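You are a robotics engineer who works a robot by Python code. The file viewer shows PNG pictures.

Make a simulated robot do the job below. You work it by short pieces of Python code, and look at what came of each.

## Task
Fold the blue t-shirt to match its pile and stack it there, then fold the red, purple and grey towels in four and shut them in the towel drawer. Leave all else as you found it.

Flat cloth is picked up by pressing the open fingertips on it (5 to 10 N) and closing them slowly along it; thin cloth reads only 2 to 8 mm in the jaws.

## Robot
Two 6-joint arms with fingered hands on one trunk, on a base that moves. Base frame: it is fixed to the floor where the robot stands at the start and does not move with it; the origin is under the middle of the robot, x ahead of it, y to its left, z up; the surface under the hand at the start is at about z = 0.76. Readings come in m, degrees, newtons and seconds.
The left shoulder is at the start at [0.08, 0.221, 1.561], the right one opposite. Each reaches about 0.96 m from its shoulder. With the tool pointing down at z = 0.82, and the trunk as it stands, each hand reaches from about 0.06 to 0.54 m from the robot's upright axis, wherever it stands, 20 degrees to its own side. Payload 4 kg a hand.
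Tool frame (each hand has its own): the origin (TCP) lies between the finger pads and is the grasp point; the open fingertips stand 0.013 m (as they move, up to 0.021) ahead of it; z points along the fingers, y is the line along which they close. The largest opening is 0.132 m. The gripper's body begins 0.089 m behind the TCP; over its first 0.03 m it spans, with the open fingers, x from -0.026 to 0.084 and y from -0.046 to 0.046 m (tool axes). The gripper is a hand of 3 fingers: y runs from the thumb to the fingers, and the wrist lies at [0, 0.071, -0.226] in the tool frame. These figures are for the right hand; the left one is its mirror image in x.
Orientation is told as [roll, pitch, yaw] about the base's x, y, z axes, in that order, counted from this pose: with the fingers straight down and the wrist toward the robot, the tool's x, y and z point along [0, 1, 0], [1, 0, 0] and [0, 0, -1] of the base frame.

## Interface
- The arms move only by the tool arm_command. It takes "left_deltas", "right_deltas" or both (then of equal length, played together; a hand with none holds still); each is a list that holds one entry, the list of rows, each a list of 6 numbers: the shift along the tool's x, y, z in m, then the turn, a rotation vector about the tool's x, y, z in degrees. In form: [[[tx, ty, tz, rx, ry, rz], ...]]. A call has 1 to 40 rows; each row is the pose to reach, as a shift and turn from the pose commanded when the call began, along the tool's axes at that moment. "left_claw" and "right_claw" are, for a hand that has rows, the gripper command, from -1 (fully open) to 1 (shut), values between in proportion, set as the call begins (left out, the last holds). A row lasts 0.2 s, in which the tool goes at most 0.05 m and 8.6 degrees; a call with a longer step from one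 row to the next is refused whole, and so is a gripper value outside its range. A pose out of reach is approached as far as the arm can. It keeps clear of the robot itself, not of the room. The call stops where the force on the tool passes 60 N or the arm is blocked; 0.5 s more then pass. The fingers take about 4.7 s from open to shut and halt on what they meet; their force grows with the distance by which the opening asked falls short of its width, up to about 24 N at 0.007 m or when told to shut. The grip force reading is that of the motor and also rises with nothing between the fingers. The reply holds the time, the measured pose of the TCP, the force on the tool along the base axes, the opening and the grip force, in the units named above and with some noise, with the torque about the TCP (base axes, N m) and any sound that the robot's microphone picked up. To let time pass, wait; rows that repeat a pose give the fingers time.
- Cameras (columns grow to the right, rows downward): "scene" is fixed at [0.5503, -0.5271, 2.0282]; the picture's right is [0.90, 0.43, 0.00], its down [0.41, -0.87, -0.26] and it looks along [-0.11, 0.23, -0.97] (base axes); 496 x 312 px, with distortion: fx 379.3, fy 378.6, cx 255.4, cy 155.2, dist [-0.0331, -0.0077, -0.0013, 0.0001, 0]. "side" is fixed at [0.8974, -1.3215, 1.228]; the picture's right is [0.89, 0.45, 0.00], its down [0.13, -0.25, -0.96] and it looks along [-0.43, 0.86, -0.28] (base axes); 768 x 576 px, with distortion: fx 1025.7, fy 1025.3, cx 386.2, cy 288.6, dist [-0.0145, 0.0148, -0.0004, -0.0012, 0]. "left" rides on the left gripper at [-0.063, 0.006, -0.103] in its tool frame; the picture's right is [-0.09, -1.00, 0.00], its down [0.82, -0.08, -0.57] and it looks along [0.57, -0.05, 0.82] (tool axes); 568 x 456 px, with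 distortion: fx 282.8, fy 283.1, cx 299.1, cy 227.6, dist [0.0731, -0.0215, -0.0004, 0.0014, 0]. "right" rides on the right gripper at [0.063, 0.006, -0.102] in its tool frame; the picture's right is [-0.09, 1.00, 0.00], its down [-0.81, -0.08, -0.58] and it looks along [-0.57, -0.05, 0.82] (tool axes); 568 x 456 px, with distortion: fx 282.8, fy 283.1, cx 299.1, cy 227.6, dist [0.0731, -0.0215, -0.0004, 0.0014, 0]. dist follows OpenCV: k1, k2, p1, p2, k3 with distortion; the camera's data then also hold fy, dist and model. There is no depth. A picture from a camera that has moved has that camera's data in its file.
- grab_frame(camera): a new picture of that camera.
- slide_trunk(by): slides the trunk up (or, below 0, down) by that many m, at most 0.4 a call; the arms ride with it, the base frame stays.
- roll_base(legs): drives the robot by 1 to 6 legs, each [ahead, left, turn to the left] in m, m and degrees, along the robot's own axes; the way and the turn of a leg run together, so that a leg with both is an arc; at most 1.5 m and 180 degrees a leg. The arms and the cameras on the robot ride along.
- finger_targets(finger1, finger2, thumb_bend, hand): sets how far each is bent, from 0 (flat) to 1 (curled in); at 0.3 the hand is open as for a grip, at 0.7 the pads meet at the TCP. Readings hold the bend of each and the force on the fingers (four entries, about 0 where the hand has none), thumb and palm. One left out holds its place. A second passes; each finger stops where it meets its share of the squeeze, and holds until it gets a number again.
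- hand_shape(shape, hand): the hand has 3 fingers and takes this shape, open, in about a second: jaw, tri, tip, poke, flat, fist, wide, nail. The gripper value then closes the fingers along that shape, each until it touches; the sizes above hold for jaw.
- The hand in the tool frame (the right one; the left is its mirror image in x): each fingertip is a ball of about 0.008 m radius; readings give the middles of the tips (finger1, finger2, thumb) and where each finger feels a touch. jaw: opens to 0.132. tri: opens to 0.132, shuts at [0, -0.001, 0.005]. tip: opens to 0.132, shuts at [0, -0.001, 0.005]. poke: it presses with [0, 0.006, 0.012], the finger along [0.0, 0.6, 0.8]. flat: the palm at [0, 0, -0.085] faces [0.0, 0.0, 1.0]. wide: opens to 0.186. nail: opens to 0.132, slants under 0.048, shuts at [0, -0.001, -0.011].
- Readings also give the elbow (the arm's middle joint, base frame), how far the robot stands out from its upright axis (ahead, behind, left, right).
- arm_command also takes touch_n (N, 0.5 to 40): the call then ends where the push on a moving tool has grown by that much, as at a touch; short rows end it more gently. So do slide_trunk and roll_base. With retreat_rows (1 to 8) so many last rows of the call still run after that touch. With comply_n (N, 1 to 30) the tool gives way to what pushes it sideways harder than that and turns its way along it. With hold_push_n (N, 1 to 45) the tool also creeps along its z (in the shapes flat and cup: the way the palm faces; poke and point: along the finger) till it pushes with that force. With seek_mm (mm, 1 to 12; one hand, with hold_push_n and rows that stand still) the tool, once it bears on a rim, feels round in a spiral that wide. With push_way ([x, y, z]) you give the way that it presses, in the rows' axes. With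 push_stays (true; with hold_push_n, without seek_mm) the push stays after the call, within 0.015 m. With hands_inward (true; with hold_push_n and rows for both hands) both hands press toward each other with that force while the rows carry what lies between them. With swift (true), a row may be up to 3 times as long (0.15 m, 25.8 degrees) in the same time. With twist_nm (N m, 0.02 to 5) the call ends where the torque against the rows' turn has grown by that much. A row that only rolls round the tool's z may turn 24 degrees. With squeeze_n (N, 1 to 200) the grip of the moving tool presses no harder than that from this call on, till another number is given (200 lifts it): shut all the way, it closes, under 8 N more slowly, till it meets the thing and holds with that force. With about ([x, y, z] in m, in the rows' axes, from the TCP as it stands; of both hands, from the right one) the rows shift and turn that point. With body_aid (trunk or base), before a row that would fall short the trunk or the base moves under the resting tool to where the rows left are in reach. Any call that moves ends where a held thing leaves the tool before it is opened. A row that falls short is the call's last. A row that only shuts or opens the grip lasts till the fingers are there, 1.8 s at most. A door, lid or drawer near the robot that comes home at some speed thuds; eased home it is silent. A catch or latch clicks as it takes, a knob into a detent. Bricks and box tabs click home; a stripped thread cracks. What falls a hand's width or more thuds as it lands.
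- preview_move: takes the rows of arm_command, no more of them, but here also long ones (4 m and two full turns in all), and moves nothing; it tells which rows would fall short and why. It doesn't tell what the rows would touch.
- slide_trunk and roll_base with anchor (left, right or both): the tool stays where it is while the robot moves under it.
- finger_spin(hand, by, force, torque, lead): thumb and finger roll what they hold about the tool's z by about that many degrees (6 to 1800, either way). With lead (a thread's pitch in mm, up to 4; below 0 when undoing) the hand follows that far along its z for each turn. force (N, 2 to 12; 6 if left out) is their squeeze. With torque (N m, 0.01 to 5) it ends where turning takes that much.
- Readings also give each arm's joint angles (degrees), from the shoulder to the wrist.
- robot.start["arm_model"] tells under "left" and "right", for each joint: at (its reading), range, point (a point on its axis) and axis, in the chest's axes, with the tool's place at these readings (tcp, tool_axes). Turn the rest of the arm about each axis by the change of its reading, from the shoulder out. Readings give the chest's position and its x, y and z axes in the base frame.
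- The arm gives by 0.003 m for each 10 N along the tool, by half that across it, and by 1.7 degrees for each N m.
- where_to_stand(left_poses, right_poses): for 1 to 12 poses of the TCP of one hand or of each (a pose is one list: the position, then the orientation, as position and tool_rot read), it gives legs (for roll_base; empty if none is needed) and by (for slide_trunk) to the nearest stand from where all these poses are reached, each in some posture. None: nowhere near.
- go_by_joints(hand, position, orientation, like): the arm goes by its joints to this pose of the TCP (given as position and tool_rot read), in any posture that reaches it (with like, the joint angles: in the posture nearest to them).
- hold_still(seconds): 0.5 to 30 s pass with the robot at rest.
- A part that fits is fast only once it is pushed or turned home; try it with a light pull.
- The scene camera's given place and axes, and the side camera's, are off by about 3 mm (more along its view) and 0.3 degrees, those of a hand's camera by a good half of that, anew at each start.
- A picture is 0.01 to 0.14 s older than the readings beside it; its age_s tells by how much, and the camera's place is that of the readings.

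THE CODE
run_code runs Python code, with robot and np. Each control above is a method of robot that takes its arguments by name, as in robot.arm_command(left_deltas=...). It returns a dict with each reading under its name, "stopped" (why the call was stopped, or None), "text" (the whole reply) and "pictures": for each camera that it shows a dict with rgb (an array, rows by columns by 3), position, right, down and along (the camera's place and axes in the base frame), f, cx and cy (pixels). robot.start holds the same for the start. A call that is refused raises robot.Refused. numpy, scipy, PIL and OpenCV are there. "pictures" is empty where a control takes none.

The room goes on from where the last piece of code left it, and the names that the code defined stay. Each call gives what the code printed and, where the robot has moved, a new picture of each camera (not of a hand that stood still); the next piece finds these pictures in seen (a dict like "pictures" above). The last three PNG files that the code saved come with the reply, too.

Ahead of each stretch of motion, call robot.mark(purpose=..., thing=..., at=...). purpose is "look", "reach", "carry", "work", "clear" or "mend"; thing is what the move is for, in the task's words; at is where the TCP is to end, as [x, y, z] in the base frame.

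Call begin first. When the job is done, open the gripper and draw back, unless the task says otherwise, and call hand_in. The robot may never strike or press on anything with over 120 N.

Request:
begin()

```text
The code runs in /workdir/runs/start0.
clock: 0.0
left_position: [0.5621, 0.0675, 0.9178]
left_tool_rot: [0.1, 0.1, 0.0]
left_force: [0.0, 0.0, 0.0]
left_wrist_torque: [0.0, 0.0, 0.0]
left_opening: 0.1318
left_grip_force: 0.0
left_shape: jaw
left_bend: [0.3, 0.3, 0.3]
left_finger forces: [0.0, 0.0, 0.1, 0.0, 0.1, 0.0]
left_fingertips: [[-0.0118, 0.0747, 0.0048], [0.0115, 0.0742, 0.0048], [-0.0002, -0.0757, 0.0039]]
left_joint angles: [-15.5, 37.0, 0.0, 35.5, 10.6, -111.0, 15.9]
left_elbow: [0.327, 0.152, 1.284]
right_position: [0.4387, -0.4195, 0.8802]
right_tool_rot: [0.0, 0.1, 0.0]
right_force: [0.0, 0.0, 0.0]
right_wrist_torque: [0.0, 0.0, 0.0]
right_opening: 0.1318
right_grip_force: 0.0
right_shape: jaw
right_bend: [0.3, 0.3, 0.3]
right_finger forces: [0.1, 0.0, 0.0, 0.0, 0.0, 0.0]
right_fingertips: [[0.0119, 0.0739, 0.0051], [-0.0119, 0.0738, 0.0054], [-0.0001, -0.0745, 0.0047]]
right_joint angles: [24.9, 16.4, 0.0, 62.3, -17.3, -114.9, -27.0]
right_elbow: [0.209, -0.281, 1.212]
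trunk travel left (down, up): [-0.813, 0.027]
robot x, y, heading: [0.0003, 0.0052, 0.1]
stands out: [0.7, 0.29, 0.31, 0.47]
chest position: [0.0045, -0.0014, 1.5608]
chest axes: [[1.0, 0.0, -0.0029], [0.0, 1.0, 0.0009], [0.0029, -0.0009, 1.0]]
at 0 s; pictures: scene, right, left, side
```

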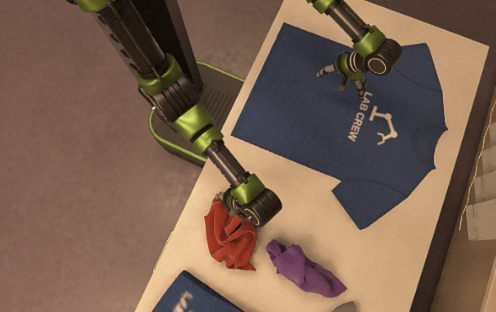

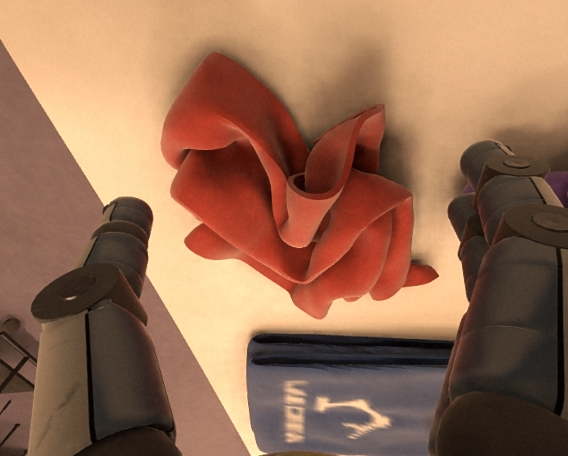

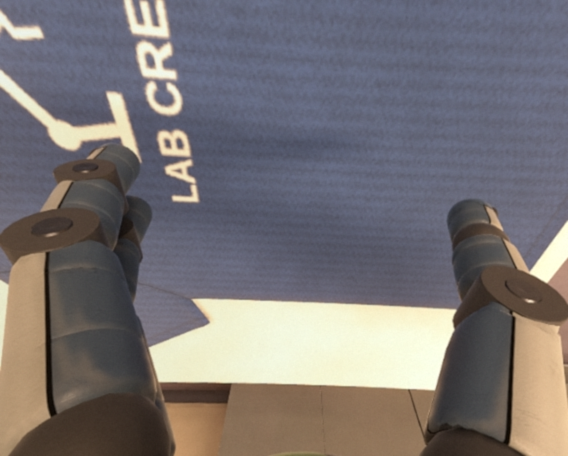

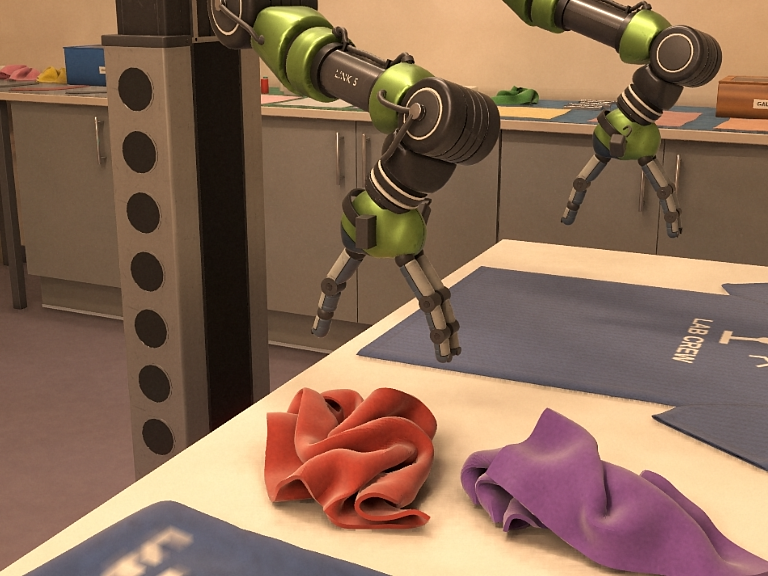

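```python
import cv2, json
from PIL import Image
print(robot.start.keys())
for k,v in robot.start.items():
    if k not in ('pictures','text'): print(k, v)
P=robot.start['pictures']
for c in P:
    print(c,{k:(v if k!='rgb' else v.shape) for k,v in P[c].items()})
def save(im,name,s=1):
    im=np.asarray(im)
    if s!=1: im=cv2.resize(im,None,fx=s,fy=s,interpolation=cv2.INTER_CUBIC)
    Image.fromarray(im.astype(np.uint8)).save(name)
save(P['scene']['rgb'],'scene.png',3)
save(P['side']['rgb'],'side.png',2)
print([m for m in dir(robot) if not m.startswith('_')])
```

```text
dict_keys(['stopped', 'text', 'clock', 'left_position', 'left_tool_rot', 'left_force', 'left_wrist_torque', 'left_opening', 'left_grip_force', 'left_shape', 'left_bend', 'left_finger forces', 'left_fingertips', 'left_joint angles', 'left_elbow', 'right_position', 'right_tool_rot', 'right_force', 'right_wrist_torque', 'right_opening', 'right_grip_force', 'right_shape', 'right_bend', 'right_finger forces', 'right_fingertips', 'right_joint angles', 'right_elbow', 'trunk travel left (down, up)', 'robot x, y, heading', 'stands out', 'chest position', 'chest axes', 'pictures', 'arm_model'])
stopped None
clock 0.0
left_position [0.5621, 0.0675, 0.9178]
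left_tool_rot [0.1, 0.1, 0.0]
left_force [0.0, 0.0, 0.0]
left_wrist_torque [0.0, 0.0, 0.0]
left_opening 0.1318
left_grip_force 0.0
left_shape jaw
left_bend [0.3, 0.3, 0.3]
left_finger forces [0.0, 0.0, 0.1, 0.0, 0.1, 0.0]
left_fingertips [[-0.0118, 0.0747, 0.0048], [0.0115, 0.0742, 0.0048], [-0.0002, -0.0757, 0.0039]]
left_joint angles [-15.5, 37.0, 0.0, 35.5, 10.6, -111.0, 15.9]
left_elbow [0.327, 0.152, 1.284]
right_position [0.4387, -0.4195, 0.8802]
right_tool_rot [0.0, 0.1, 0.0]
right_force [0.0, 0.0, 0.0]
right_wrist_torque [0.0, 0.0, 0.0]
right_opening 0.1318
right_grip_force 0.0
right_shape jaw
right_bend [0.3, 0.3, 0.3]
right_finger forces [0.1, 0.0, 0.0, 0.0, 0.0, 0.0]
right_fingertips [[0.0119, 0.0739, 0.0051], [-0.0119, 0.0738, 0.0054], [-0.0001, -0.0745, 0.0047]]
right_joint angles [24.9, 16.4, 0.0, 62.3, -17.3, -114.9, -27.0]
right_elbow [0.209, -0.281, 1.212]
trunk travel left (down, up) [-0.813, 0.027]
robot x, y, heading [0.0003, 0.0052, 0.1]
stands out [0.7, 0.29, 0.31, 0.47]
chest position [0.0045, -0.0014, 1.5608]
chest axes [[1.0, 0.0, -0.0029], [0.0, 1.0, 0.0009], [0.0029, -0.0009, 1.0]]
arm_model {'left': {'at': [-15.49, 36.98, 0.0, 35.51, 10.61, -111.04, 15.88], 'range': [[-107.0, 107.0], [-66.0, 124.0], [0.0, 0.0], [2.0, 147.0], [-164.0, 164.0], [-115.0, 115.0], [-172.0, 172.0]], 'point': [[0.0752, 0.2223, 0.1038], [0.0755, 0.2222, 0.0002], [0.141, 0.2041, -0.0895], [0.3229, 0.1536, -0.2758], [0.4127, 0.1287, -0.3446], [0.6266, 0.0694, -0.4139], [0.5819, 0.0694, -0.4677]], 'axis': [[-0.0029, 0.0009, 1.0], [-0.2671, -0.9637, 0.0001], [0.0, 0.0, 0.0], [-0.2671, -0.9637, 0.0001], [-0.9199, 0.255, 0.298], [-0.2096, -0.9618, 0.1759], [0.6397, 0.0012, 0.7686]], 'slides': [False, False, False, False, False, False, False], 'tcp': [0.5568, 0.0692, -0.6398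], 'tool_axes': [[-0.0008, 1.0, -0.0009], [1.0, 0.0008, 0.0041], [0.0041, -0.0009, -1.0]]}, 'right': {'at': [24.85, 16.4, 0.0, 62.29, -17.34, -114.89, -26.95], 'range': [[-107.0, 107.0], [-66.0, 124.0], [0.0, 0.0], [2.0, 147.0], [-164.0, 164.0], [-115.0, 115.0], [-172.0, 172.0]], 'point': [[0.0752, -0.2193, 0.1042], [0.0755, -0.2194, 0.0006], [0.1047, -0.2329, -0.1073], [0.2056, -0.2795, -0.348], [0.2964, -0.3216, -0.4064], [0.5035, -0.4175, -0.4514], [0.4587, -0.4175, -0.5051]], 'axis': [[0.0029, -0.0009, -1.0], [-0.4203, -0.9074, -0.0004], [0.0, 0.0, 0.0], [-0.4203, -0.9074, -0.0004], [0.8903, -0.4123, -0.1933], [-0.349, -0.8905, 0.292], [-0.64, -0.0011, -0.7684]], 'slides': [False, False, False, False, False, False, False], 'tcp': [0.4336, -0.4179, -0.6772], 'tool_axes': [[0.0008, 1.0, -0.0021], [1.0, -0.0008, 0.0036], [0.0036, -0.0021, -1.0]]}}
scene {'position': array([ 0.5503, -0.5271,  2.0282]), 'right': array([0.9046, 0.4263, 0.    ]), 'down': array([ 0.4118, -0.8738, -0.2586]), 'along': array([-0.1102,  0.2339, -0.966 ]), 'f': 379.3, 'cx': 255.4, 'cy': 155.2, 'fy': 378.6, 'dist': array([-0.0331, -0.0077, -0.0013,  0.0001,  0.    ]), 'model': 'radial', 'age_s': 0.07, 'rgb': (312, 496, 3)}
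right {'position': array([ 0.4446, -0.3557,  0.9822]), 'right': array([ 9.957e-01, -9.230e-02, -7.000e-04]), 'down': array([-0.0751, -0.814 ,  0.5761]), 'along': array([-0.0537, -0.5735, -0.8175]), 'f': 282.8, 'cx': 299.1, 'cy': 227.6, 'fy': 283.1, 'dist': array([ 0.0731, -0.0215, -0.0004,  0.0014,  0.    ]), 'model': 'radial', 'age_s': 0.088, 'rgb': (456, 568, 3)}
left {'position': array([0.5684, 0.0051, 1.02  ]), 'right': array([-9.955e-01, -9.490e-02,  4.000e-04]), 'down': array([-0.0774,  0.8142,  0.5754]), 'along': array([-0.0549,  0.5727, -0.8179]), 'f': 282.8, 'cx': 299.1, 'cy': 227.6, 'fy': 283.1, 'dist': array([ 0.0731, -0.0215, -0.0004,  0.0014,  0.    ]), 'model': 'radial', 'age_s': 0.088, 'rgb': (456, 568, 3)}
side {'position': array([ 0.8974, -1.3215,  1.228 ]), 'right': array([0.8942, 0.4477, 0.    ]), 'down': array([ 0.1254, -0.2505, -0.9599]), 'along': array([-0.4297,  0.8584, -0.2802]), 'f': 1025.7, 'cx': 386.2, 'cy': 288.6, 'fy': 1025.3, 'dist': array([-0.0145,  0.0148, -0.0004, -0.0012,  0.    ]), 'model': 'radial', 'age_s': 0.071, 'rgb': (576, 768, 3)}
['Refused', 'start']
at 0 s; pictures: scene.png, side.png
```

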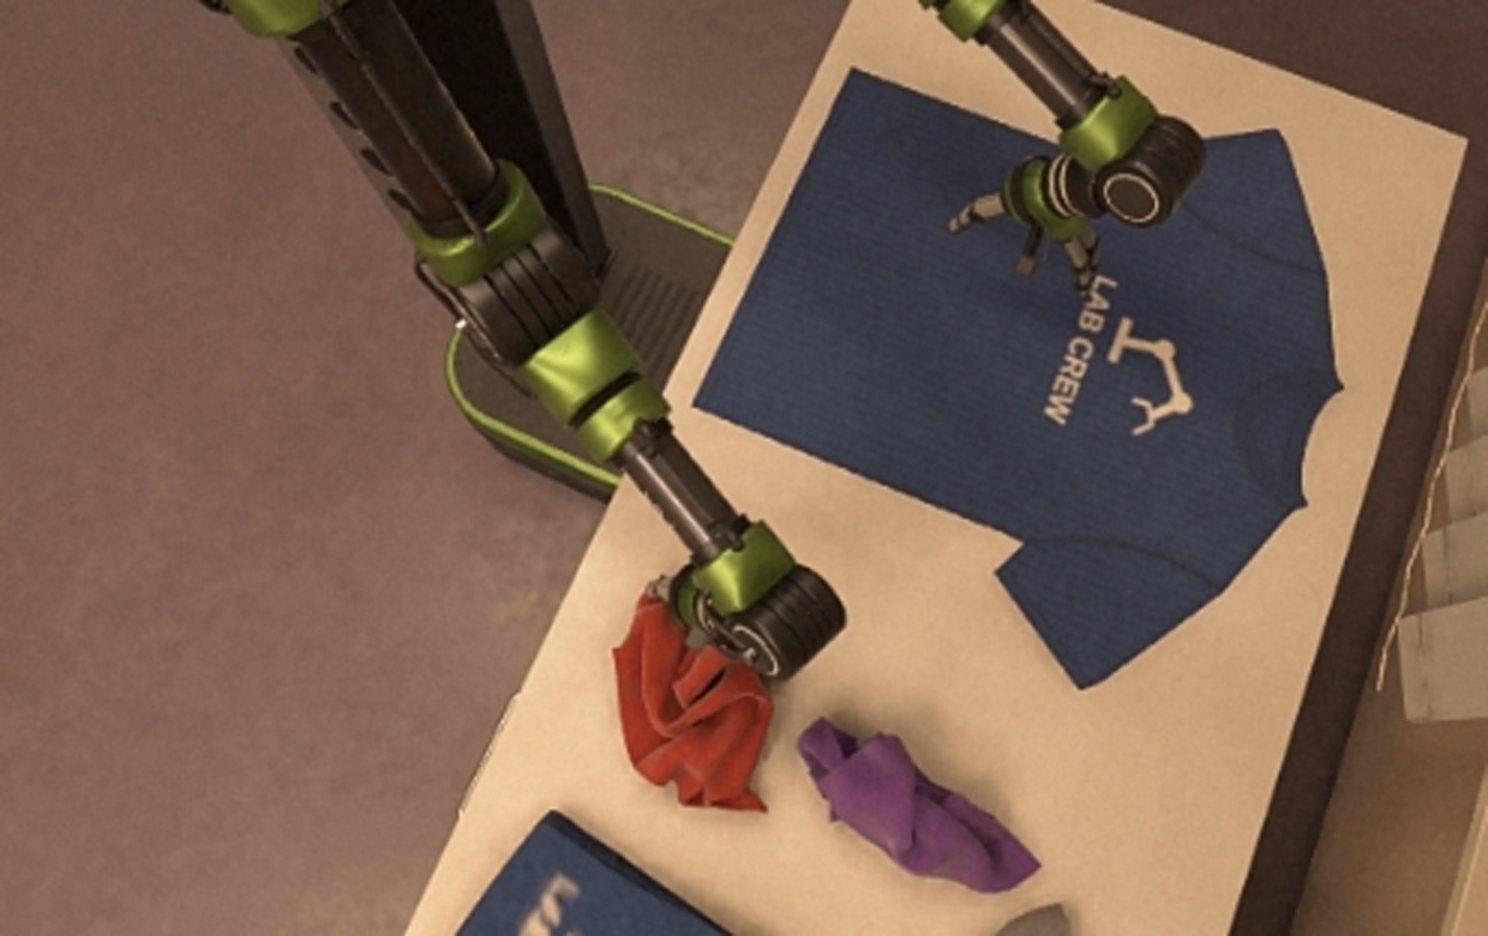

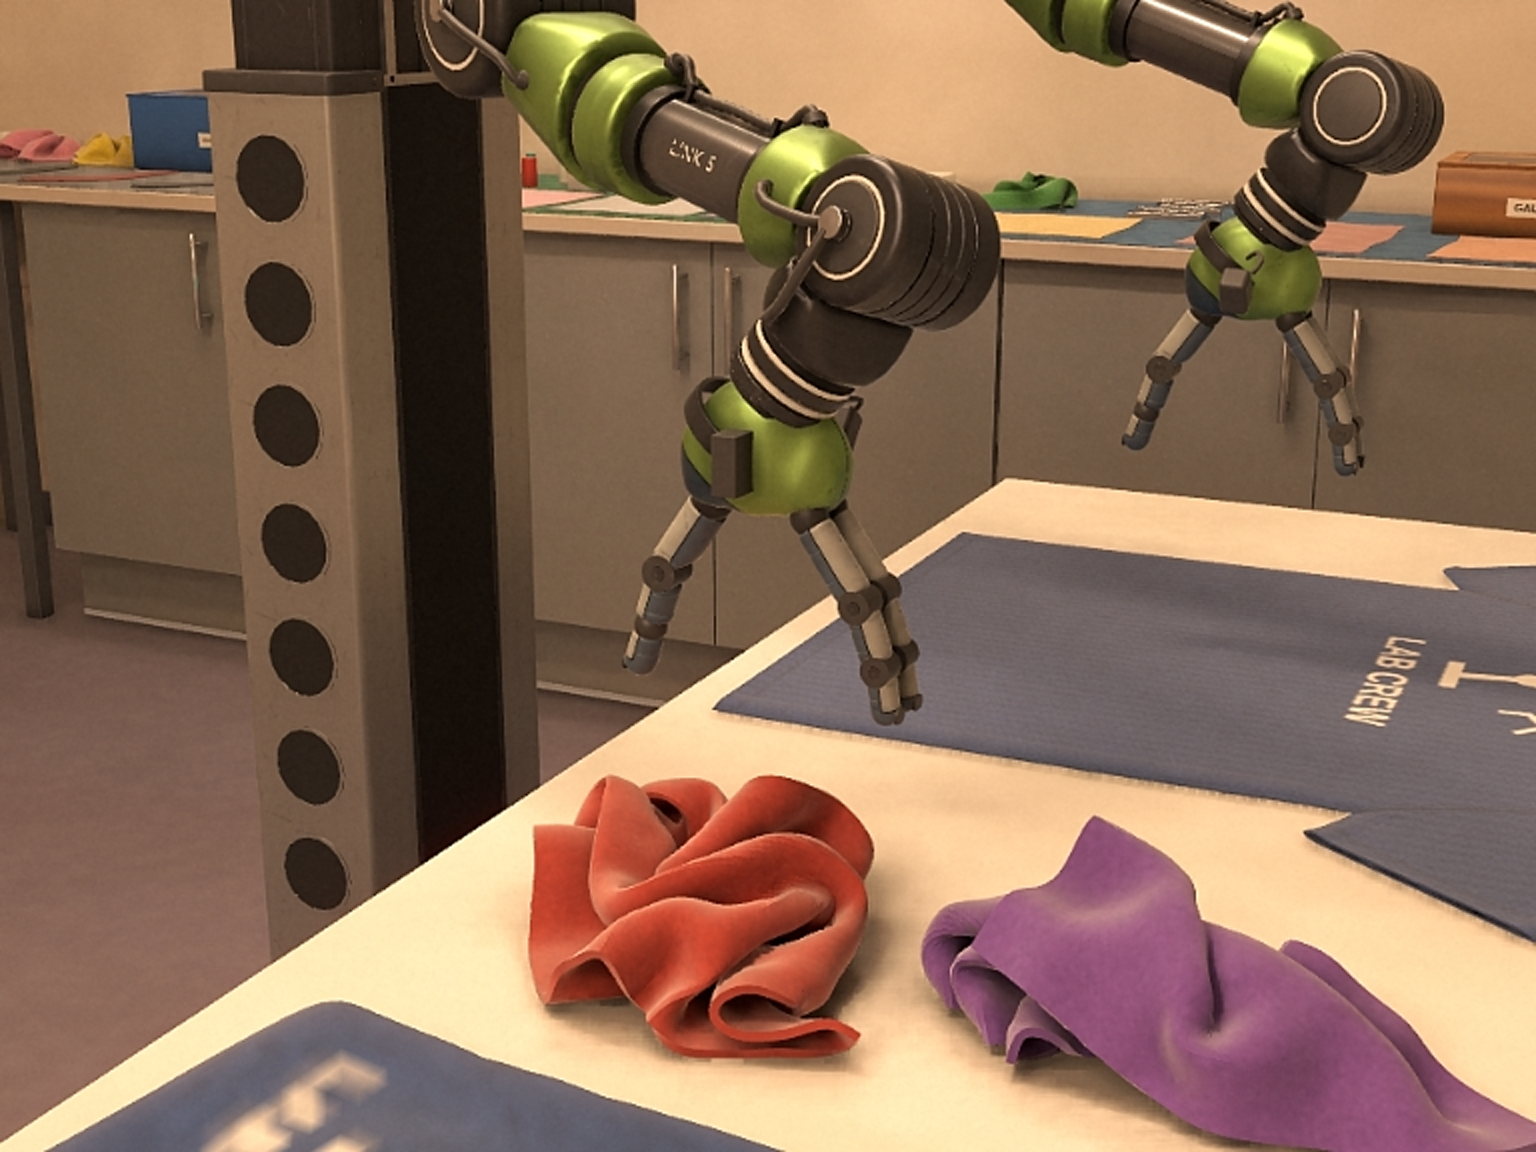

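```python
from scipy.spatial.transform import Rotation as Rot
import time
ZT=0.76
def Kd(c):
    return np.array([[c['f'],0,c['cx']],[0,c.get('fy',c['f']),c['cy']],[0,0,1.]]), np.array(c['dist'],float)
def Rc(c):
    M=np.array([c['right'],c['down'],c['along']],float)
    u,s,vt=np.linalg.svd(M); return u@vt
def proj(c,pts):
    pts=np.asarray(pts,float).reshape(-1,3)
    q=(pts-np.array(c['position']))@Rc(c).T
    z=q[:,2]; x=q[:,0]/z; y=q[:,1]/z
    k1,k2,p1,p2,k3=c['dist']; r2=x*x+y*y
    f=1+k1*r2+k2*r2*r2+k3*r2**3
    xd=x*f+2*p1*x*y+p2*(r2+2*x*x); yd=y*f+p1*(r2+2*y*y)+2*p2*x*y
    uv=np.stack([c['f']*xd+c['cx'],c.get('fy',c['f'])*yd+c['cy']],1)
    uv[(z<=0.01)|(r2>2.6)]=-1e4
    return uv
def ray(c,uv):
    K,d=Kd(c); uv=np.asarray(uv,float).reshape(-1,1,2)
    n=cv2.undistortPointsIter(uv,K,d,None,None,(3,50,1e-9)).reshape(-1,2)
    v=np.c_[n,np.ones(len(n))]@Rc(c)
    return v/np.linalg.norm(v,axis=1,keepdims=True)
def bp(c,uv,z=ZT):
    v=ray(c,uv); p=np.array(c['position'])
    t=(z-p[2])/v[:,2]
    r=p+v*t[:,None]
    return r[0] if len(r)==1 else r
def tri(obs):
    A=np.zeros((3,3));b=np.zeros(3);L=[]
    for c,uv in obs:
        v=ray(c,uv)[0];p=np.array(c['position']);M=np.eye(3)-np.outer(v,v);A+=M;b+=M@p;L.append((M,p))
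    x=np.linalg.solve(A,b)
    return x,[float(np.linalg.norm(M@(x-p))) for M,p in L]
def ortho(c,x0,x1,y0,y1,z=ZT,res=0.001,grid=0.1,gain=1.0):
    # picture: up = +x, left = +y
    xs=np.arange(x1,x0,-res); ys=np.arange(y1,y0,-res)
    X,Y=np.meshgrid(xs,ys,indexing='ij')
    uv=proj(c,np.stack([X.ravel(),Y.ravel(),np.full(X.size,z)],1)).reshape(X.shape+(2,)).astype(np.float32)
    im=cv2.remap(np.asarray(c['rgb']),uv[...,0],uv[...,1],cv2.INTER_CUBIC)
    im=np.clip(im.astype(float)*gain,0,255).astype(np.uint8)
    if grid:
        ov=im.copy()
        for x in np.arange(np.ceil(x0/grid)*grid,x1,grid):
            r=int(round((x1-x)/res)); cv2.line(ov,(0,r),(im.shape[1],r),(0,255,255),1)
        for y in np.arange(np.ceil(y0/grid)*grid,y1,grid):
            q=int(round((y1-y)/res)); cv2.line(ov,(q,0),(q,im.shape[0]),(0,255,255),1)
        im=cv2.addWeighted(im,0.7,ov,0.3,0)
        for x in np.arange(np.ceil(x0/grid)*grid,x1,grid):
            r=int(round((x1-x)/res)); cv2.putText(im,'%.2f'%x,(2,r-2),0,0.42,(0,255,0),1)
        for y in np.arange(np.ceil(y0/grid)*grid,y1,grid):
            q=int(round((y1-y)/res)); cv2.putText(im,'%.2f'%y,(q+2,12),0,0.42,(0,255,0),1)
    return im
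np.set_printoptions(precision=4,suppress=True)
save(ortho(P['scene'],0.1,1.2,-1.1,0.6,res=0.00125),'o_scene.png')
save(ortho(P['right'],0.1,0.9,-1.2,-0.2,z=0.79),'o_right.png')
save(ortho(P['side'],0.1,1.2,-1.1,0.6,res=0.00125),'o_side.png')
sc=P['scene']
for n,uv in dict(hemL=(852,68),hemR=(693,405),pitR=(1023,542),slR1=(996,572),slR2=(1083,689),shR=(1222,592),neckR=(1307,504),neckL=(1343,387),shL=(1326,272),slL2=(1279,129),tblc=(1467,140),tbl1=(850,0),tbl2=(405,935),tbl3=(1232,935)).items():
    print(n,bp(sc,((uv[0]+.5)/3-.5,(uv[1]+.5)/3-.5)))
print(tri([(sc,(693.5/3-.5,405.5/3-.5)),(P['side'],(714/2,709/2))]))
print(tri([(sc,(852.5/3-.5,68.5/3-.5)),(P['side'],(965/2,533/2))]))
print(tri([(sc,(996.5/3-.5,572.5/3-.5)),(P['side'],(1304/2,833/2))]))
```

```text
hemL [0.2785 0.304  0.76  ]
hemR [ 0.2951 -0.1894  0.76  ]
pitR [ 0.7063 -0.1766  0.76  ]
slR1 [ 0.6916 -0.2216  0.76  ]
slR2 [ 0.8284 -0.3017  0.76  ]
shR [ 0.932  -0.1343  0.76  ]
neckR [0.9877 0.0044 0.76  ]
neckL [0.9821 0.1594 0.76  ]
shL [0.9178 0.2932 0.76  ]
slL2 [0.8031 0.4569 0.76  ]
tblc [1.0278 0.5487 0.76  ]
tbl1 [0.2345 0.3963 0.76  ]
tbl2 [ 0.2793 -0.8435  0.76  ]
tbl3 [ 1.0657 -0.4743  0.76  ]
(array([ 0.2925, -0.1917,  0.7628]), [0.00356473715743135, 0.003564737157431409])
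(array([0.2767, 0.3003, 0.7639]), [0.002888565144729346, 0.0028885651447293076])
(array([ 0.6885, -0.2231,  0.7628]), [0.0028320377480374266, 0.0028320377480374518])
at 0 s; pictures: o_scene.png, o_right.png, o_side.png
```

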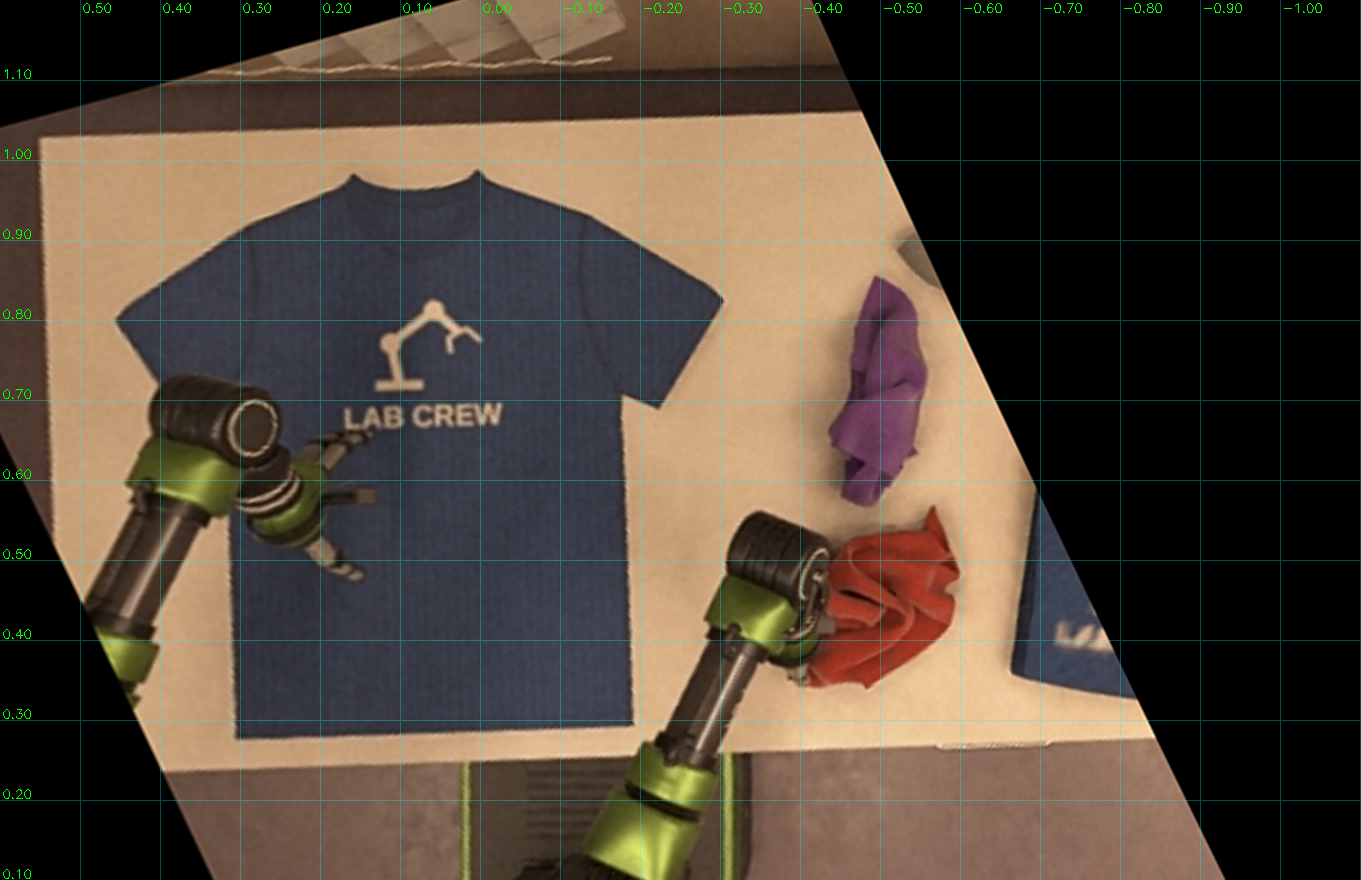

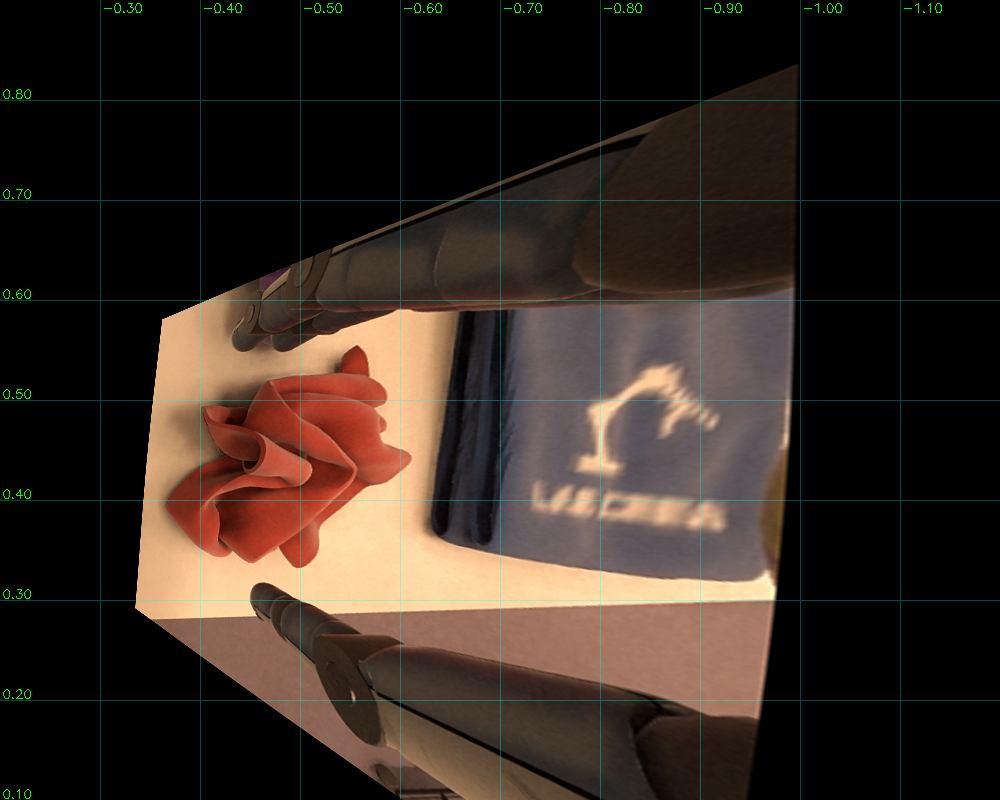

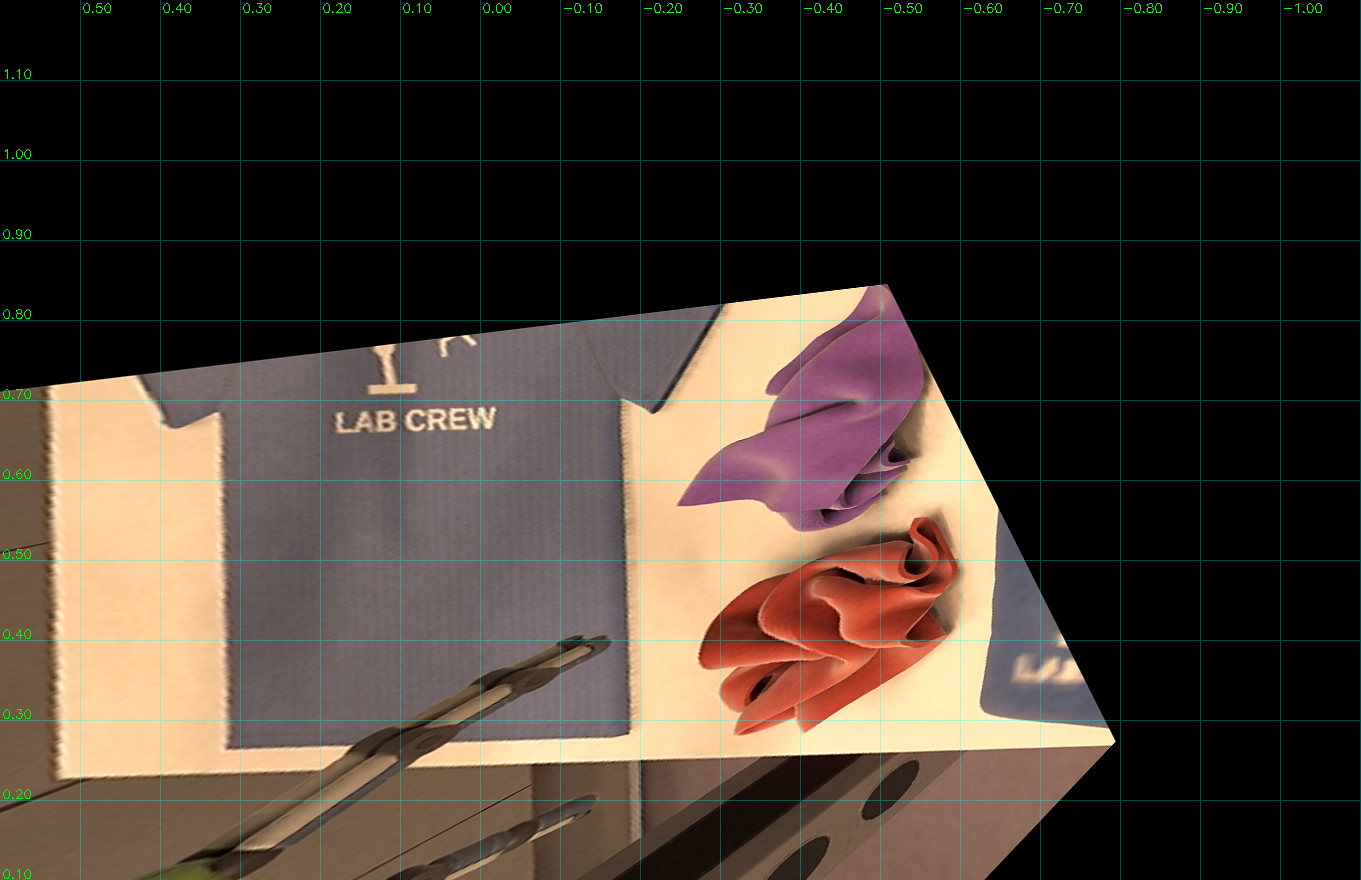

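```python
R0=np.array([[0,1,0],[1,0,0],[0,0,-1.]]).T
def RPY(r,p,y): return Rot.from_euler('xyz',[r,p,y],degrees=True).as_matrix()@R0
def toRPY(R): return Rot.from_matrix(R@R0.T).as_euler('xyz',degrees=True)
AM=robot.start['arm_model']
IDX=[0,1,3,4,5,6]
def rodr(a,t):
    K=np.array([[0,-a[2],a[1]],[a[2],0,-a[0]],[-a[1],a[0],0]])
    return np.eye(3)+np.sin(t)*K+(1-np.cos(t))*K@K
MOD={}
for h in AM:
    m=AM[h]
    ax=np.array(m['axis'])[IDX]; ax/=np.linalg.norm(ax,axis=1,keepdims=True)
    MOD[h]=dict(at=np.array(m['at'])[IDX],rng=np.array(m['range'])[IDX],pt=np.array(m['point'])[IDX],ax=ax,tcp=np.array(m['tcp']),R=np.array(m['tool_axes']).T)
def fk(h,q):
    m=MOD[h];R=np.eye(3);t=np.zeros(3);pts=[];axs=[]
    for i in range(6):
        pts.append(R@m['pt'][i]+t);axs.append(R@m['ax'][i])
        Ri=rodr(m['ax'][i],np.radians(q[i]-m['at'][i]))
        t=R@(m['pt'][i]-Ri@m['pt'][i])+t;R=R@Ri
    return R@m['tcp']+t,R@m['R'],np.array(pts),np.array(axs)
def ik(h,p,R,q0,it=60):
    m=MOD[h];q=np.array(q0,float)
    for k in range(it):
        pp,RR,pts,axs=fk(h,q)
        e=np.r_[p-pp,0.3*Rot.from_matrix(R@RR.T).as_rotvec()]
        if np.linalg.norm(e)<2e-4: break
        J=np.r_[np.cross(axs,pp-pts).T,0.3*axs.T]
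        dq=np.degrees(J.T@np.linalg.solve(J@J.T+1e-4*np.eye(6),e))
        s=np.abs(dq).max()
        if s>20: dq*=20/s
        q=np.clip(q+dq,m['rng'][:,0],m['rng'][:,1])
    return q,np.linalg.norm(e)
S=robot.start
def q_of(h,s=None): return np.array((s or S)[h+'_joint angles'])[IDX]
def margin(h,q): r=MOD[h]['rng']; return np.minimum(q-r[:,0],r[:,1]-q).min()
# reach map: for trunk heights, pitch/yaw
def reach(h,p,rpy,chest=(0.0045,-0.0014,1.5608),hd=0,q0=None):
    Rz=Rot.from_euler('z',hd,degrees=True).as_matrix()
    return ik(h,Rz.T@(np.array(p)-np.array(chest)),Rz.T@RPY(*rpy),q_of(h) if q0 is None else q0)
for cz in (1.56,1.45,1.35,1.25):
  for rpy in ((0,0,0),(0,-20,0),(0,-40,0),(0,0,90),(0,0,-90),(20,0,90),(-20,0,90),(0,0,170)):
    ok=[]
    for x in np.arange(0.2,1.11,0.05):
        q,e=reach('right',(x,-0.2,0.77),rpy,(0,0,cz))
        ok.append('#' if e<1e-3 else '.')
    print(cz,rpy,''.join(ok))
```

```text
1.56 (0, 0, 0) ######.............
1.56 (0, -20, 0) #######............
1.56 (0, -40, 0) #########..........
1.56 (0, 0, 90) #######............
1.56 (0, 0, -90) #######............
1.56 (20, 0, 90) #####..............
1.56 (-20, 0, 90) ########...........
1.56 (0, 0, 170) ########...........
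1.45 (0, 0, 0) .......#...........
1.45 (0, -20, 0) ##########.........
1.45 (0, -40, 0) ###########........
1.45 (0, 0, 90) #########..........
1.45 (0, 0, -90) #########..........
1.45 (20, 0, 90) #######............
1.45 (-20, 0, 90) ##########.........
1.45 (0, 0, 170) ###########........
1.35 (0, 0, 0) ...................
1.35 (0, -20, 0) ##......###........
1.35 (0, -40, 0) ############.......
1.35 (0, 0, 90) ##########.........
1.35 (0, 0, -90) ###########........
1.35 (20, 0, 90) ......###..........
1.35 (-20, 0, 90) ############.......
1.35 (0, 0, 170) ############.......
1.25 (0, 0, 0) ...................
1.25 (0, -20, 0) ...........#.......
1.25 (0, -40, 0) ..###..######......
1.25 (0, 0, 90) .......####........
1.25 (0, 0, -90) .....######........
1.25 (20, 0, 90) .........#.........
1.25 (-20, 0, 90) .############......
1.25 (0, 0, 170) ..###########......
at 0 s; pictures: none, as the robot has not moved
```

```python
sd=P['side']
def plane_line(c,a,b):
    v=ray(c,[a,b]); n=np.cross(v[0],v[1]); n/=np.linalg.norm(n); return n,n@c['position']
# mast edges seen from side camera: rays in xy
for u in (215,385,527):
    v=ray(sd,(u/2,300/2))[0]; 
    print(u,[ (sd['position']+v*(y-sd['position'][1])/v[1]).round(3) for y in (-0.08,0.08)])
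for z in (0.15,0.2,0.25,0.3): print(z,bp(sc,(607/3,262/3),z),bp(sc,(445/3,370/3),z),bp(sc,(610/3,492/3),z),bp(sc,(730/3,243/3),z))

LOG=[]
CMD={}
def upd(r):
    global S
    S=r; return r
def pose(h,s=None):
    s=s or S
    return np.array(s[h+'_position'],float),RPY(*s[h+'_tool_rot'])
for h in ('left','right'): CMD[h]=pose(h)
def show(r=None,hs=('left','right')):
    r=r or S
    print('t',r['clock'],'stopped',r['stopped'],'base',r['robot x, y, heading'],'chest',r['chest position'])
    for h in hs:
        print(' ',h,r[h+'_position'],r[h+'_tool_rot'],'F',r[h+'_force'],'open',r[h+'_opening'],'gf',r[h+'_grip_force'],'ff',r[h+'_finger forces'],'q',r[h+'_joint angles'])
def rows_from(h,poses,base=None):
    p0,Ra=base or CMD[h]
    return [list(map(float,np.r_[Ra.T@(p-p0),np.degrees(Rot.from_matrix(Ra.T@R).as_rotvec())])) for p,R in poses]
def interp(a,b,s):
    return (a[0]+(b[0]-a[0])*s, Rot.from_rotvec(Rot.from_matrix(b[1]@a[1].T).as_rotvec()*s).as_matrix()@a[1])
def PZ(p,rpy): return (np.array(p,float),RPY(*rpy))
def dist(a,b): return np.linalg.norm(a[0]-b[0]),np.degrees(np.linalg.norm(Rot.from_matrix(b[1]@a[1].T).as_rotvec()))
tgt=PZ((0.45,-0.62,1.08),(0,-15,0))
print(robot.preview_move(right_deltas=[rows_from('right',[interp(CMD['right'],tgt,s) for s in (0.25,.5,.75,1)])]))
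```

```text
215 [array([-0.214, -0.08 ,  0.986]), array([-0.357,  0.08 ,  0.954])]
385 [array([-0.049, -0.08 ,  0.997]), array([-0.171,  0.08 ,  0.967])]
527 [array([ 0.078, -0.08 ,  1.005]), array([-0.028,  0.08 ,  0.977])]
0.15 [-0.0846  0.1489  0.15  ] [-0.2474 -0.1553  0.15  ] [ 0.1157 -0.2276  0.15  ] [0.0993 0.2767 0.15  ]
0.2 [-0.0676  0.1309  0.2   ] [-0.2261 -0.1652  0.2   ] [ 0.1273 -0.2356  0.2   ] [0.1113 0.2553 0.2   ]
0.25 [-0.0507  0.1129  0.25  ] [-0.2049 -0.1751  0.25  ] [ 0.1389 -0.2435  0.25  ] [0.1233 0.2339 0.25  ]
0.3 [-0.0338  0.0949  0.3   ] [-0.1837 -0.185   0.3   ] [ 0.1504 -0.2515  0.3   ] [0.1353 0.2125 0.3   ]
{'stopped': None, 'text': 'right hand would fall short: row 1, 2, 3, 4 (row 1: joint 5 at its end (1 is at the shoulder); short by 0.06 m and 3.0 degrees; no clear posture reaches the last pose from here; it does with the base 0.141 m ahead and 0.141 to the left; it does with the tool turned by [-10.0, -11.0, -3.0] degrees about the base axes; with body_aid the robot looks for a place from which the rows are in reach)\nright fingertips at the last pose, as now bent (base frame): [[0.521, -0.607, 1.096], [0.521, -0.631, 1.096], [0.377, -0.619, 1.058]]', 'right hand would fall short': 'row 1, 2, 3, 4 (row 1: joint 5 at its end (1 is at the shoulder); short by 0.06 m and 3.0 degrees; no clear posture reaches the last pose from here; it does with the base 0.141 m ahead and 0.141 to the left; it does with the tool turned by [-10.0, -11.0, -3.0] degrees about the base axes; with body_aid the robot looks for a place from which the rows are in reach)', 'right fingertips at the last pose, as now bent (base frame)': [[0.521, -0.607, 1.096], [0.521, -0.631, 1.096], [0.377, -0.619, 1.058]], 'pictures': {}}
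at 0 s; pictures: scene, side
```

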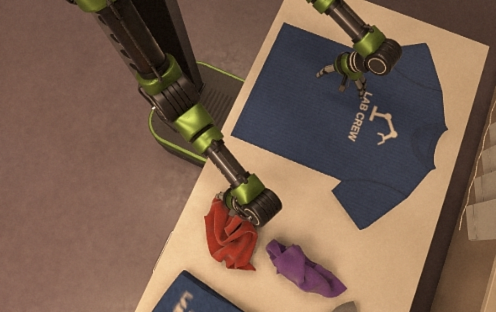

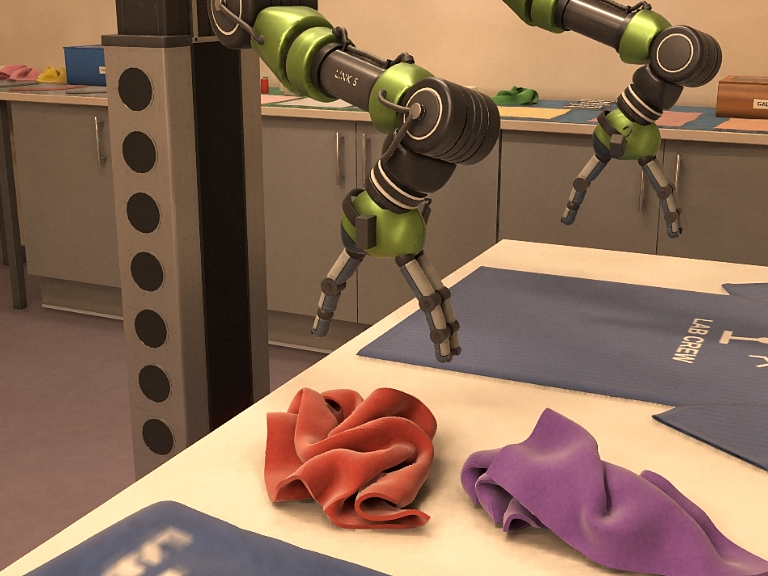

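```python
from scipy.interpolate import CubicSpline, PchipInterpolator
from scipy.spatial.transform import RotationSpline, Slerp
def chest_of(s=None):
    s=s or S
    return np.array(s['chest position'],float),np.array(s['chest axes'],float).T
def check(h,poses,q0=None,chest=None,verbose=True):
    c,A=chest or chest_of()
    q=q_of(h) if q0 is None else q0; worst=0;mm=999;jump=0;Q=[]
    for p,R in poses:
        q2,e=ik(h,A.T@(p-c),A.T@R,q); jump=max(jump,np.abs(q2-q).max()); q=q2
        worst=max(worst,e); mm=min(mm,margin(h,q));Q.append(q)
    if verbose: print(h,'err %.4f margin %.1f jump %.1f'%(worst,mm,jump),'qend',q.round(0))
    return worst,mm,jump,np.array(Q)
def dense(way,n=200,smooth=True):
    # way: list of poses; returns function of knot parameter
    k=np.arange(len(way)); Pp=np.array([w[0] for w in way])
    f=PchipInterpolator(k,Pp) if (smooth and len(way)>2) else (lambda t: np.stack([np.interp(t,k,Pp[:,i]) for i in range(3)],-1))
    sl=Slerp(k,Rot.from_matrix([w[1] for w in way]))
    return lambda t:(f(t),sl(t).as_matrix())
def plan(ways,v=0.03,w=7.0,smooth=True,ease=True,start=None):
    # ways: {hand:[pose,...]} of equal length; rows of at most v m and w deg
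    F={h:dense([(start or CMD)[h]]+list(ws),smooth=smooth) for h,ws in ways.items()}
    n=len(next(iter(ways.values()))); t=np.linspace(0,n,n*100+1); c=np.zeros(len(t)-1)
    for h,f in F.items():
        p,R=f(t); d=np.linalg.norm(np.diff(p,axis=0),axis=1)/v
        r=Rot.from_matrix(R); a=np.degrees((r[1:]*r[:-1].inv()).magnitude())/w
        c=np.maximum(c,np.maximum(d,a))
    s=np.r_[0,np.cumsum(c+1e-9)]; L=s[-1]
    if ease and L>2.5:
        N=int(np.ceil(L+1.2)); st=np.ones(N); st[0]=0.5; st[-1]=0.4
        if N>3: st[-2]=0.9
    else:
        N=max(1,int(np.ceil(L))); st=np.ones(N)
    u=np.cumsum(st)/st.sum()*L
    tt=np.clip(np.interp(u,s,t),0,n)
    out={}
    for h,f in F.items():
        p,R=f(tt); out[h]=list(zip(p,R))
    return out
def pv(pl):
    n=len(next(iter(pl.values()))); idx=np.unique(np.linspace(0,n-1,min(n,40)).round().astype(int))
    for h in pl: check(h,pl[h])
    r=robot.preview_move(**{h+'_deltas':[rows_from(h,[pl[h][i] for i in idx])] for h in pl})
    print('rows',n,'|',' / '.join(l for l in r['text'].split('\n') if 'fingertips at' not in l))
    return r
def run(pl,claw=None,hold=0,quiet=False,**kw):
    pl={h:list(p)+[p[-1]]*hold for h,p in pl.items()}
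    n=len(next(iter(pl.values()))); k=int(np.ceil(n/40)); cuts=np.linspace(0,n,k+1).round().astype(int)
    for a,b in zip(cuts[:-1],cuts[1:]):
        args={h+'_deltas':[rows_from(h,pl[h][a:b])] for h in pl}
        if claw and a==0:
            for h,c in claw.items(): args[h+'_claw']=float(c)
        r=upd(robot.arm_command(**args,**kw))
        odd=r['stopped'] or 'hold_push_n' in kw or 'comply_n' in kw
        for h in pl:
            d=dist(pose(h),pl[h][b-1])
            if odd or d[0]>0.012 or d[1]>4:
                if not odd: print('!! off target',h,d)
                CMD[h]=pose(h)
            else: CMD[h]=pl[h][b-1]
        extra=[k_ for k_ in r if k_ not in robot.start]
        for k_ in extra:
            if 'mean' not in k_: print('  *',k_,r[k_])
        if r['stopped']: break
    if not quiet: show(r,list(pl))
    return r
for rpy in ((0,-30,0),(0,-40,0),(10,-35,0)):
    pl=plan({'right':[PZ((0.45,-0.48,0.93),(0,-15,0)),PZ((0.44,-0.60,1.08),rpy)]}); pv(pl)
```

```text
right err 0.0196 margin 0.0 jump 6.6 qend [  51.   19.   93.   -9. -115.  -55.]
rows 11 | right hand would fall short: row 9, 10, 11 (row 9: joint 5 at its end (1 is at the shoulder); short by 0.011 m and 0.0 degrees; no clear posture reaches the last pose from here; it does with the base 0.071 m ahead and 0.071 to the left; it does with the tool turned by [0.0, -15.0, 0.0] degrees about the base axes; with body_aid the robot looks for a place from which the rows are in reach)
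right err 0.0002 margin 2.2 jump 6.6 qend [  55.   15.   97.   -0. -111.  -55.]
rows 11 | every row is in reach
right err 0.0230 margin 0.0 jump 6.6 qend [  55.   22.   88.   -0. -115.  -61.]
rows 11 | right hand would fall short: row 9, 10, 11 (row 9: joint 5 at its end (1 is at the shoulder); short by 0.02 m and 2.0 degrees; no clear posture reaches the last pose from here; it does with the base 0.0 m ahead and 0.1 to the left; it does with the tool turned by [1.0, -15.0, -2.0] degrees about the base axes; with body_aid the robot looks for a place from which the rows are in reach)
at 0 s; pictures: scene, side
```

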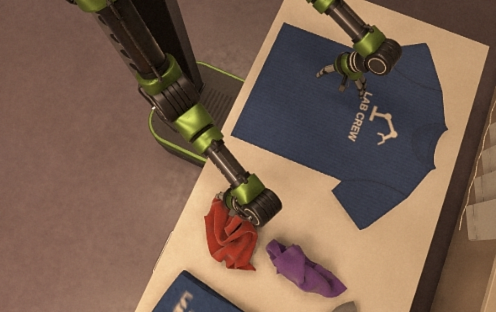

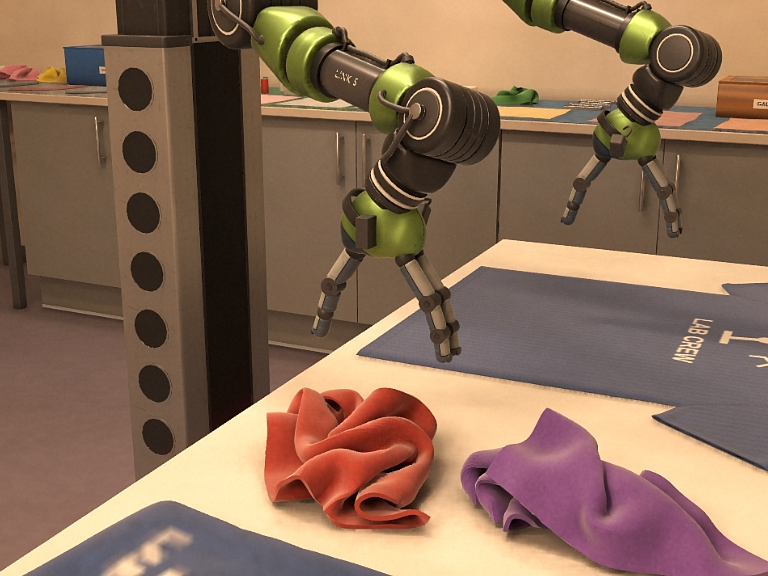

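```python
pl=plan({'right':[PZ((0.43,-0.49,0.94),(0,-16,0)),PZ((0.38,-0.62,1.07),(0,-40,0))]})
w=check('right',pl['right'])
if w[0]<1e-3:
    robot.mark(purpose='look',thing='pile of folded t-shirts',at=[0.38,-0.62,1.07])
    r=run(pl)
    print(r['text']); 
    L1=r['pictures']['right']
    save(L1['rgb'],'a.png',2)
    save(ortho(L1,0.1,1.2,-1.7,-0.4,z=0.79),'b.png')
```

```text
right err 0.0000 margin 1.4 jump 7.8 qend [  62.   12.   98.   -0. -111.  -62.]
  * right joints allow a turn about the tool's z of [0.0, -110.0]
t 3.5 stopped None base [0.0003, 0.0052, 0.1] chest [0.0037, -0.0021, 1.5608]
  right [0.3787, -0.6189, 1.0712] [0.0, -40.0, 0.0] F [1.2, 1.7, -1.1] open 0.1318 gf 0.1 ff [0.0, 0.1, 0.0, 0.0, 0.0, 0.0] q [62.7, 11.8, 0.0, 99.6, 0.1, -111.3, -62.7]
clock: 3.5
left_position: [0.562, 0.0674, 0.9177]
left_tool_rot: [0.1, 0.2, 0.0]
left_force: [-0.5, -0.3, -0.2]
left_wrist_torque: [0.03, -0.08, -0.02]
left_opening: 0.1318
left_grip_force: 0.0
left_shape: jaw
left_bend: [0.3, 0.3, 0.3]
left_finger forces: [0.1, 0.0, 0.1, 0.0, 0.1, 0.0]
left_fingertips: [[-0.0118, 0.0747, 0.0048], [0.0115, 0.0742, 0.0048], [-0.0002, -0.0757, 0.0039]]
left_joint angles: [-15.5, 37.3, 0.0, 34.9, 10.6, -110.8, 15.8]
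left_elbow: [0.328, 0.152, 1.286]
right_position: [0.3787, -0.6189, 1.0712]
right_tool_rot: [0.0, -40.0, 0.0]
right_force: [1.2, 1.7, -1.1]
right_wrist_torque: [-0.24, 0.08, -0.19]
right_opening: 0.1318
right_grip_force: 0.1
right_shape: jaw
right_bend: [0.3, 0.3, 0.3]
right_finger forces: [0.0, 0.1, 0.0, 0.0, 0.0, 0.0]
right_fingertips: [[0.0119, 0.0739, 0.0051], [-0.0119, 0.0738, 0.0054], [-0.0001, -0.0745, 0.0047]]
right_joint angles: [62.7, 11.8, 0.0, 99.6, 0.1, -111.3, -62.7]
right_elbow: [0.132, -0.322, 1.202]
right joints allow a turn about the tool's z of: [0.0, -110.0]
trunk travel left (down, up): [-0.813, 0.027]
robot x, y, heading: [0.0003, 0.0052, 0.1]
stands out: [0.7, 0.29, 0.31, 0.67]
chest position: [0.0037, -0.0021, 1.5608]
chest axes: [[1.0, 0.0, -0.0024], [0.0, 1.0, 0.0013], [0.0024, -0.0013, 1.0]]
Traceback (most recent call last):
  File "code6", line 8, in <module>
    L1=r['pictures']['right']
       ~~~~~~~~~~~~~^^^^^^^^^
KeyError: 'right'
at 4 s; pictures: scene, right, side
```

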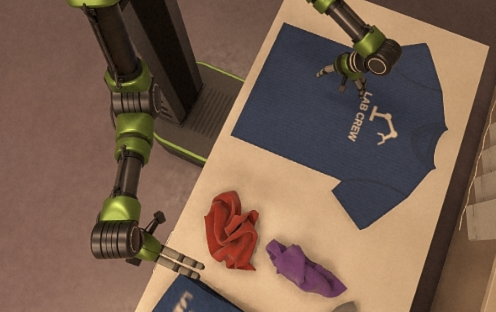

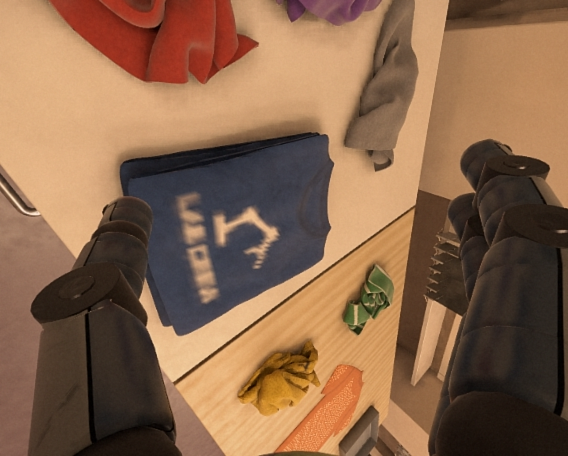

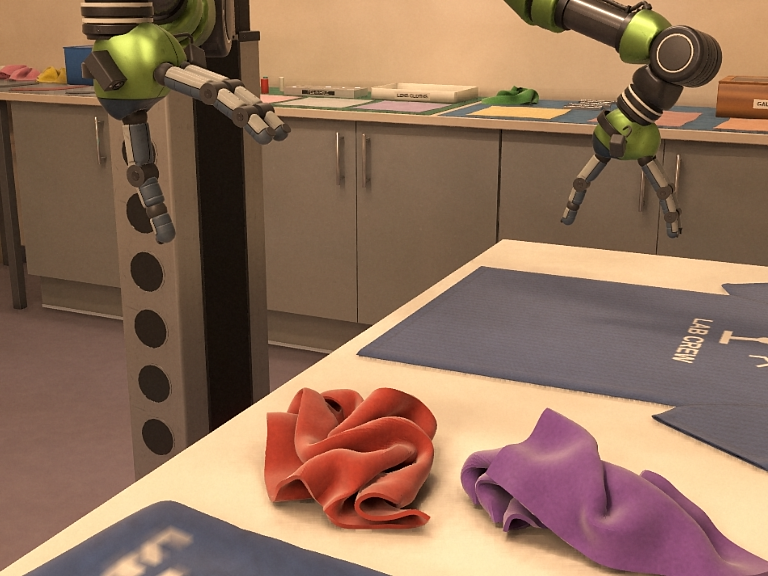

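```python
def grab(c):
    return robot.grab_frame(camera=c)['pictures'][c]
def grabn(c,n=4):
    fs=[grab(c) for _ in range(n)]
    o=dict(fs[-1]); o['rgb']=np.mean([f['rgb'] for f in fs],0).round().astype(np.uint8); return o
L1=grabn('right'); SC1=grabn('scene',6)
save(L1['rgb'],'a.png',2)
save(ortho(L1,0.2,1.15,-1.2,-0.4,z=0.79,res=0.0008),'b.png')
save(ortho(L1,0.2,1.15,-1.2,-0.4,z=0.76,res=0.001),'c.png')
print(tri([(L1,(233,226)),(P['right'],(322,404))]))
print(L1['position'])
```

```text
(array([ 0.4436, -0.7882,  0.7996]), [0.008832944031958672, 0.0088329440319586])
[ 0.3171 -0.5553  1.153 ]
at 4 s; pictures: a.png, b.png, c.png
```

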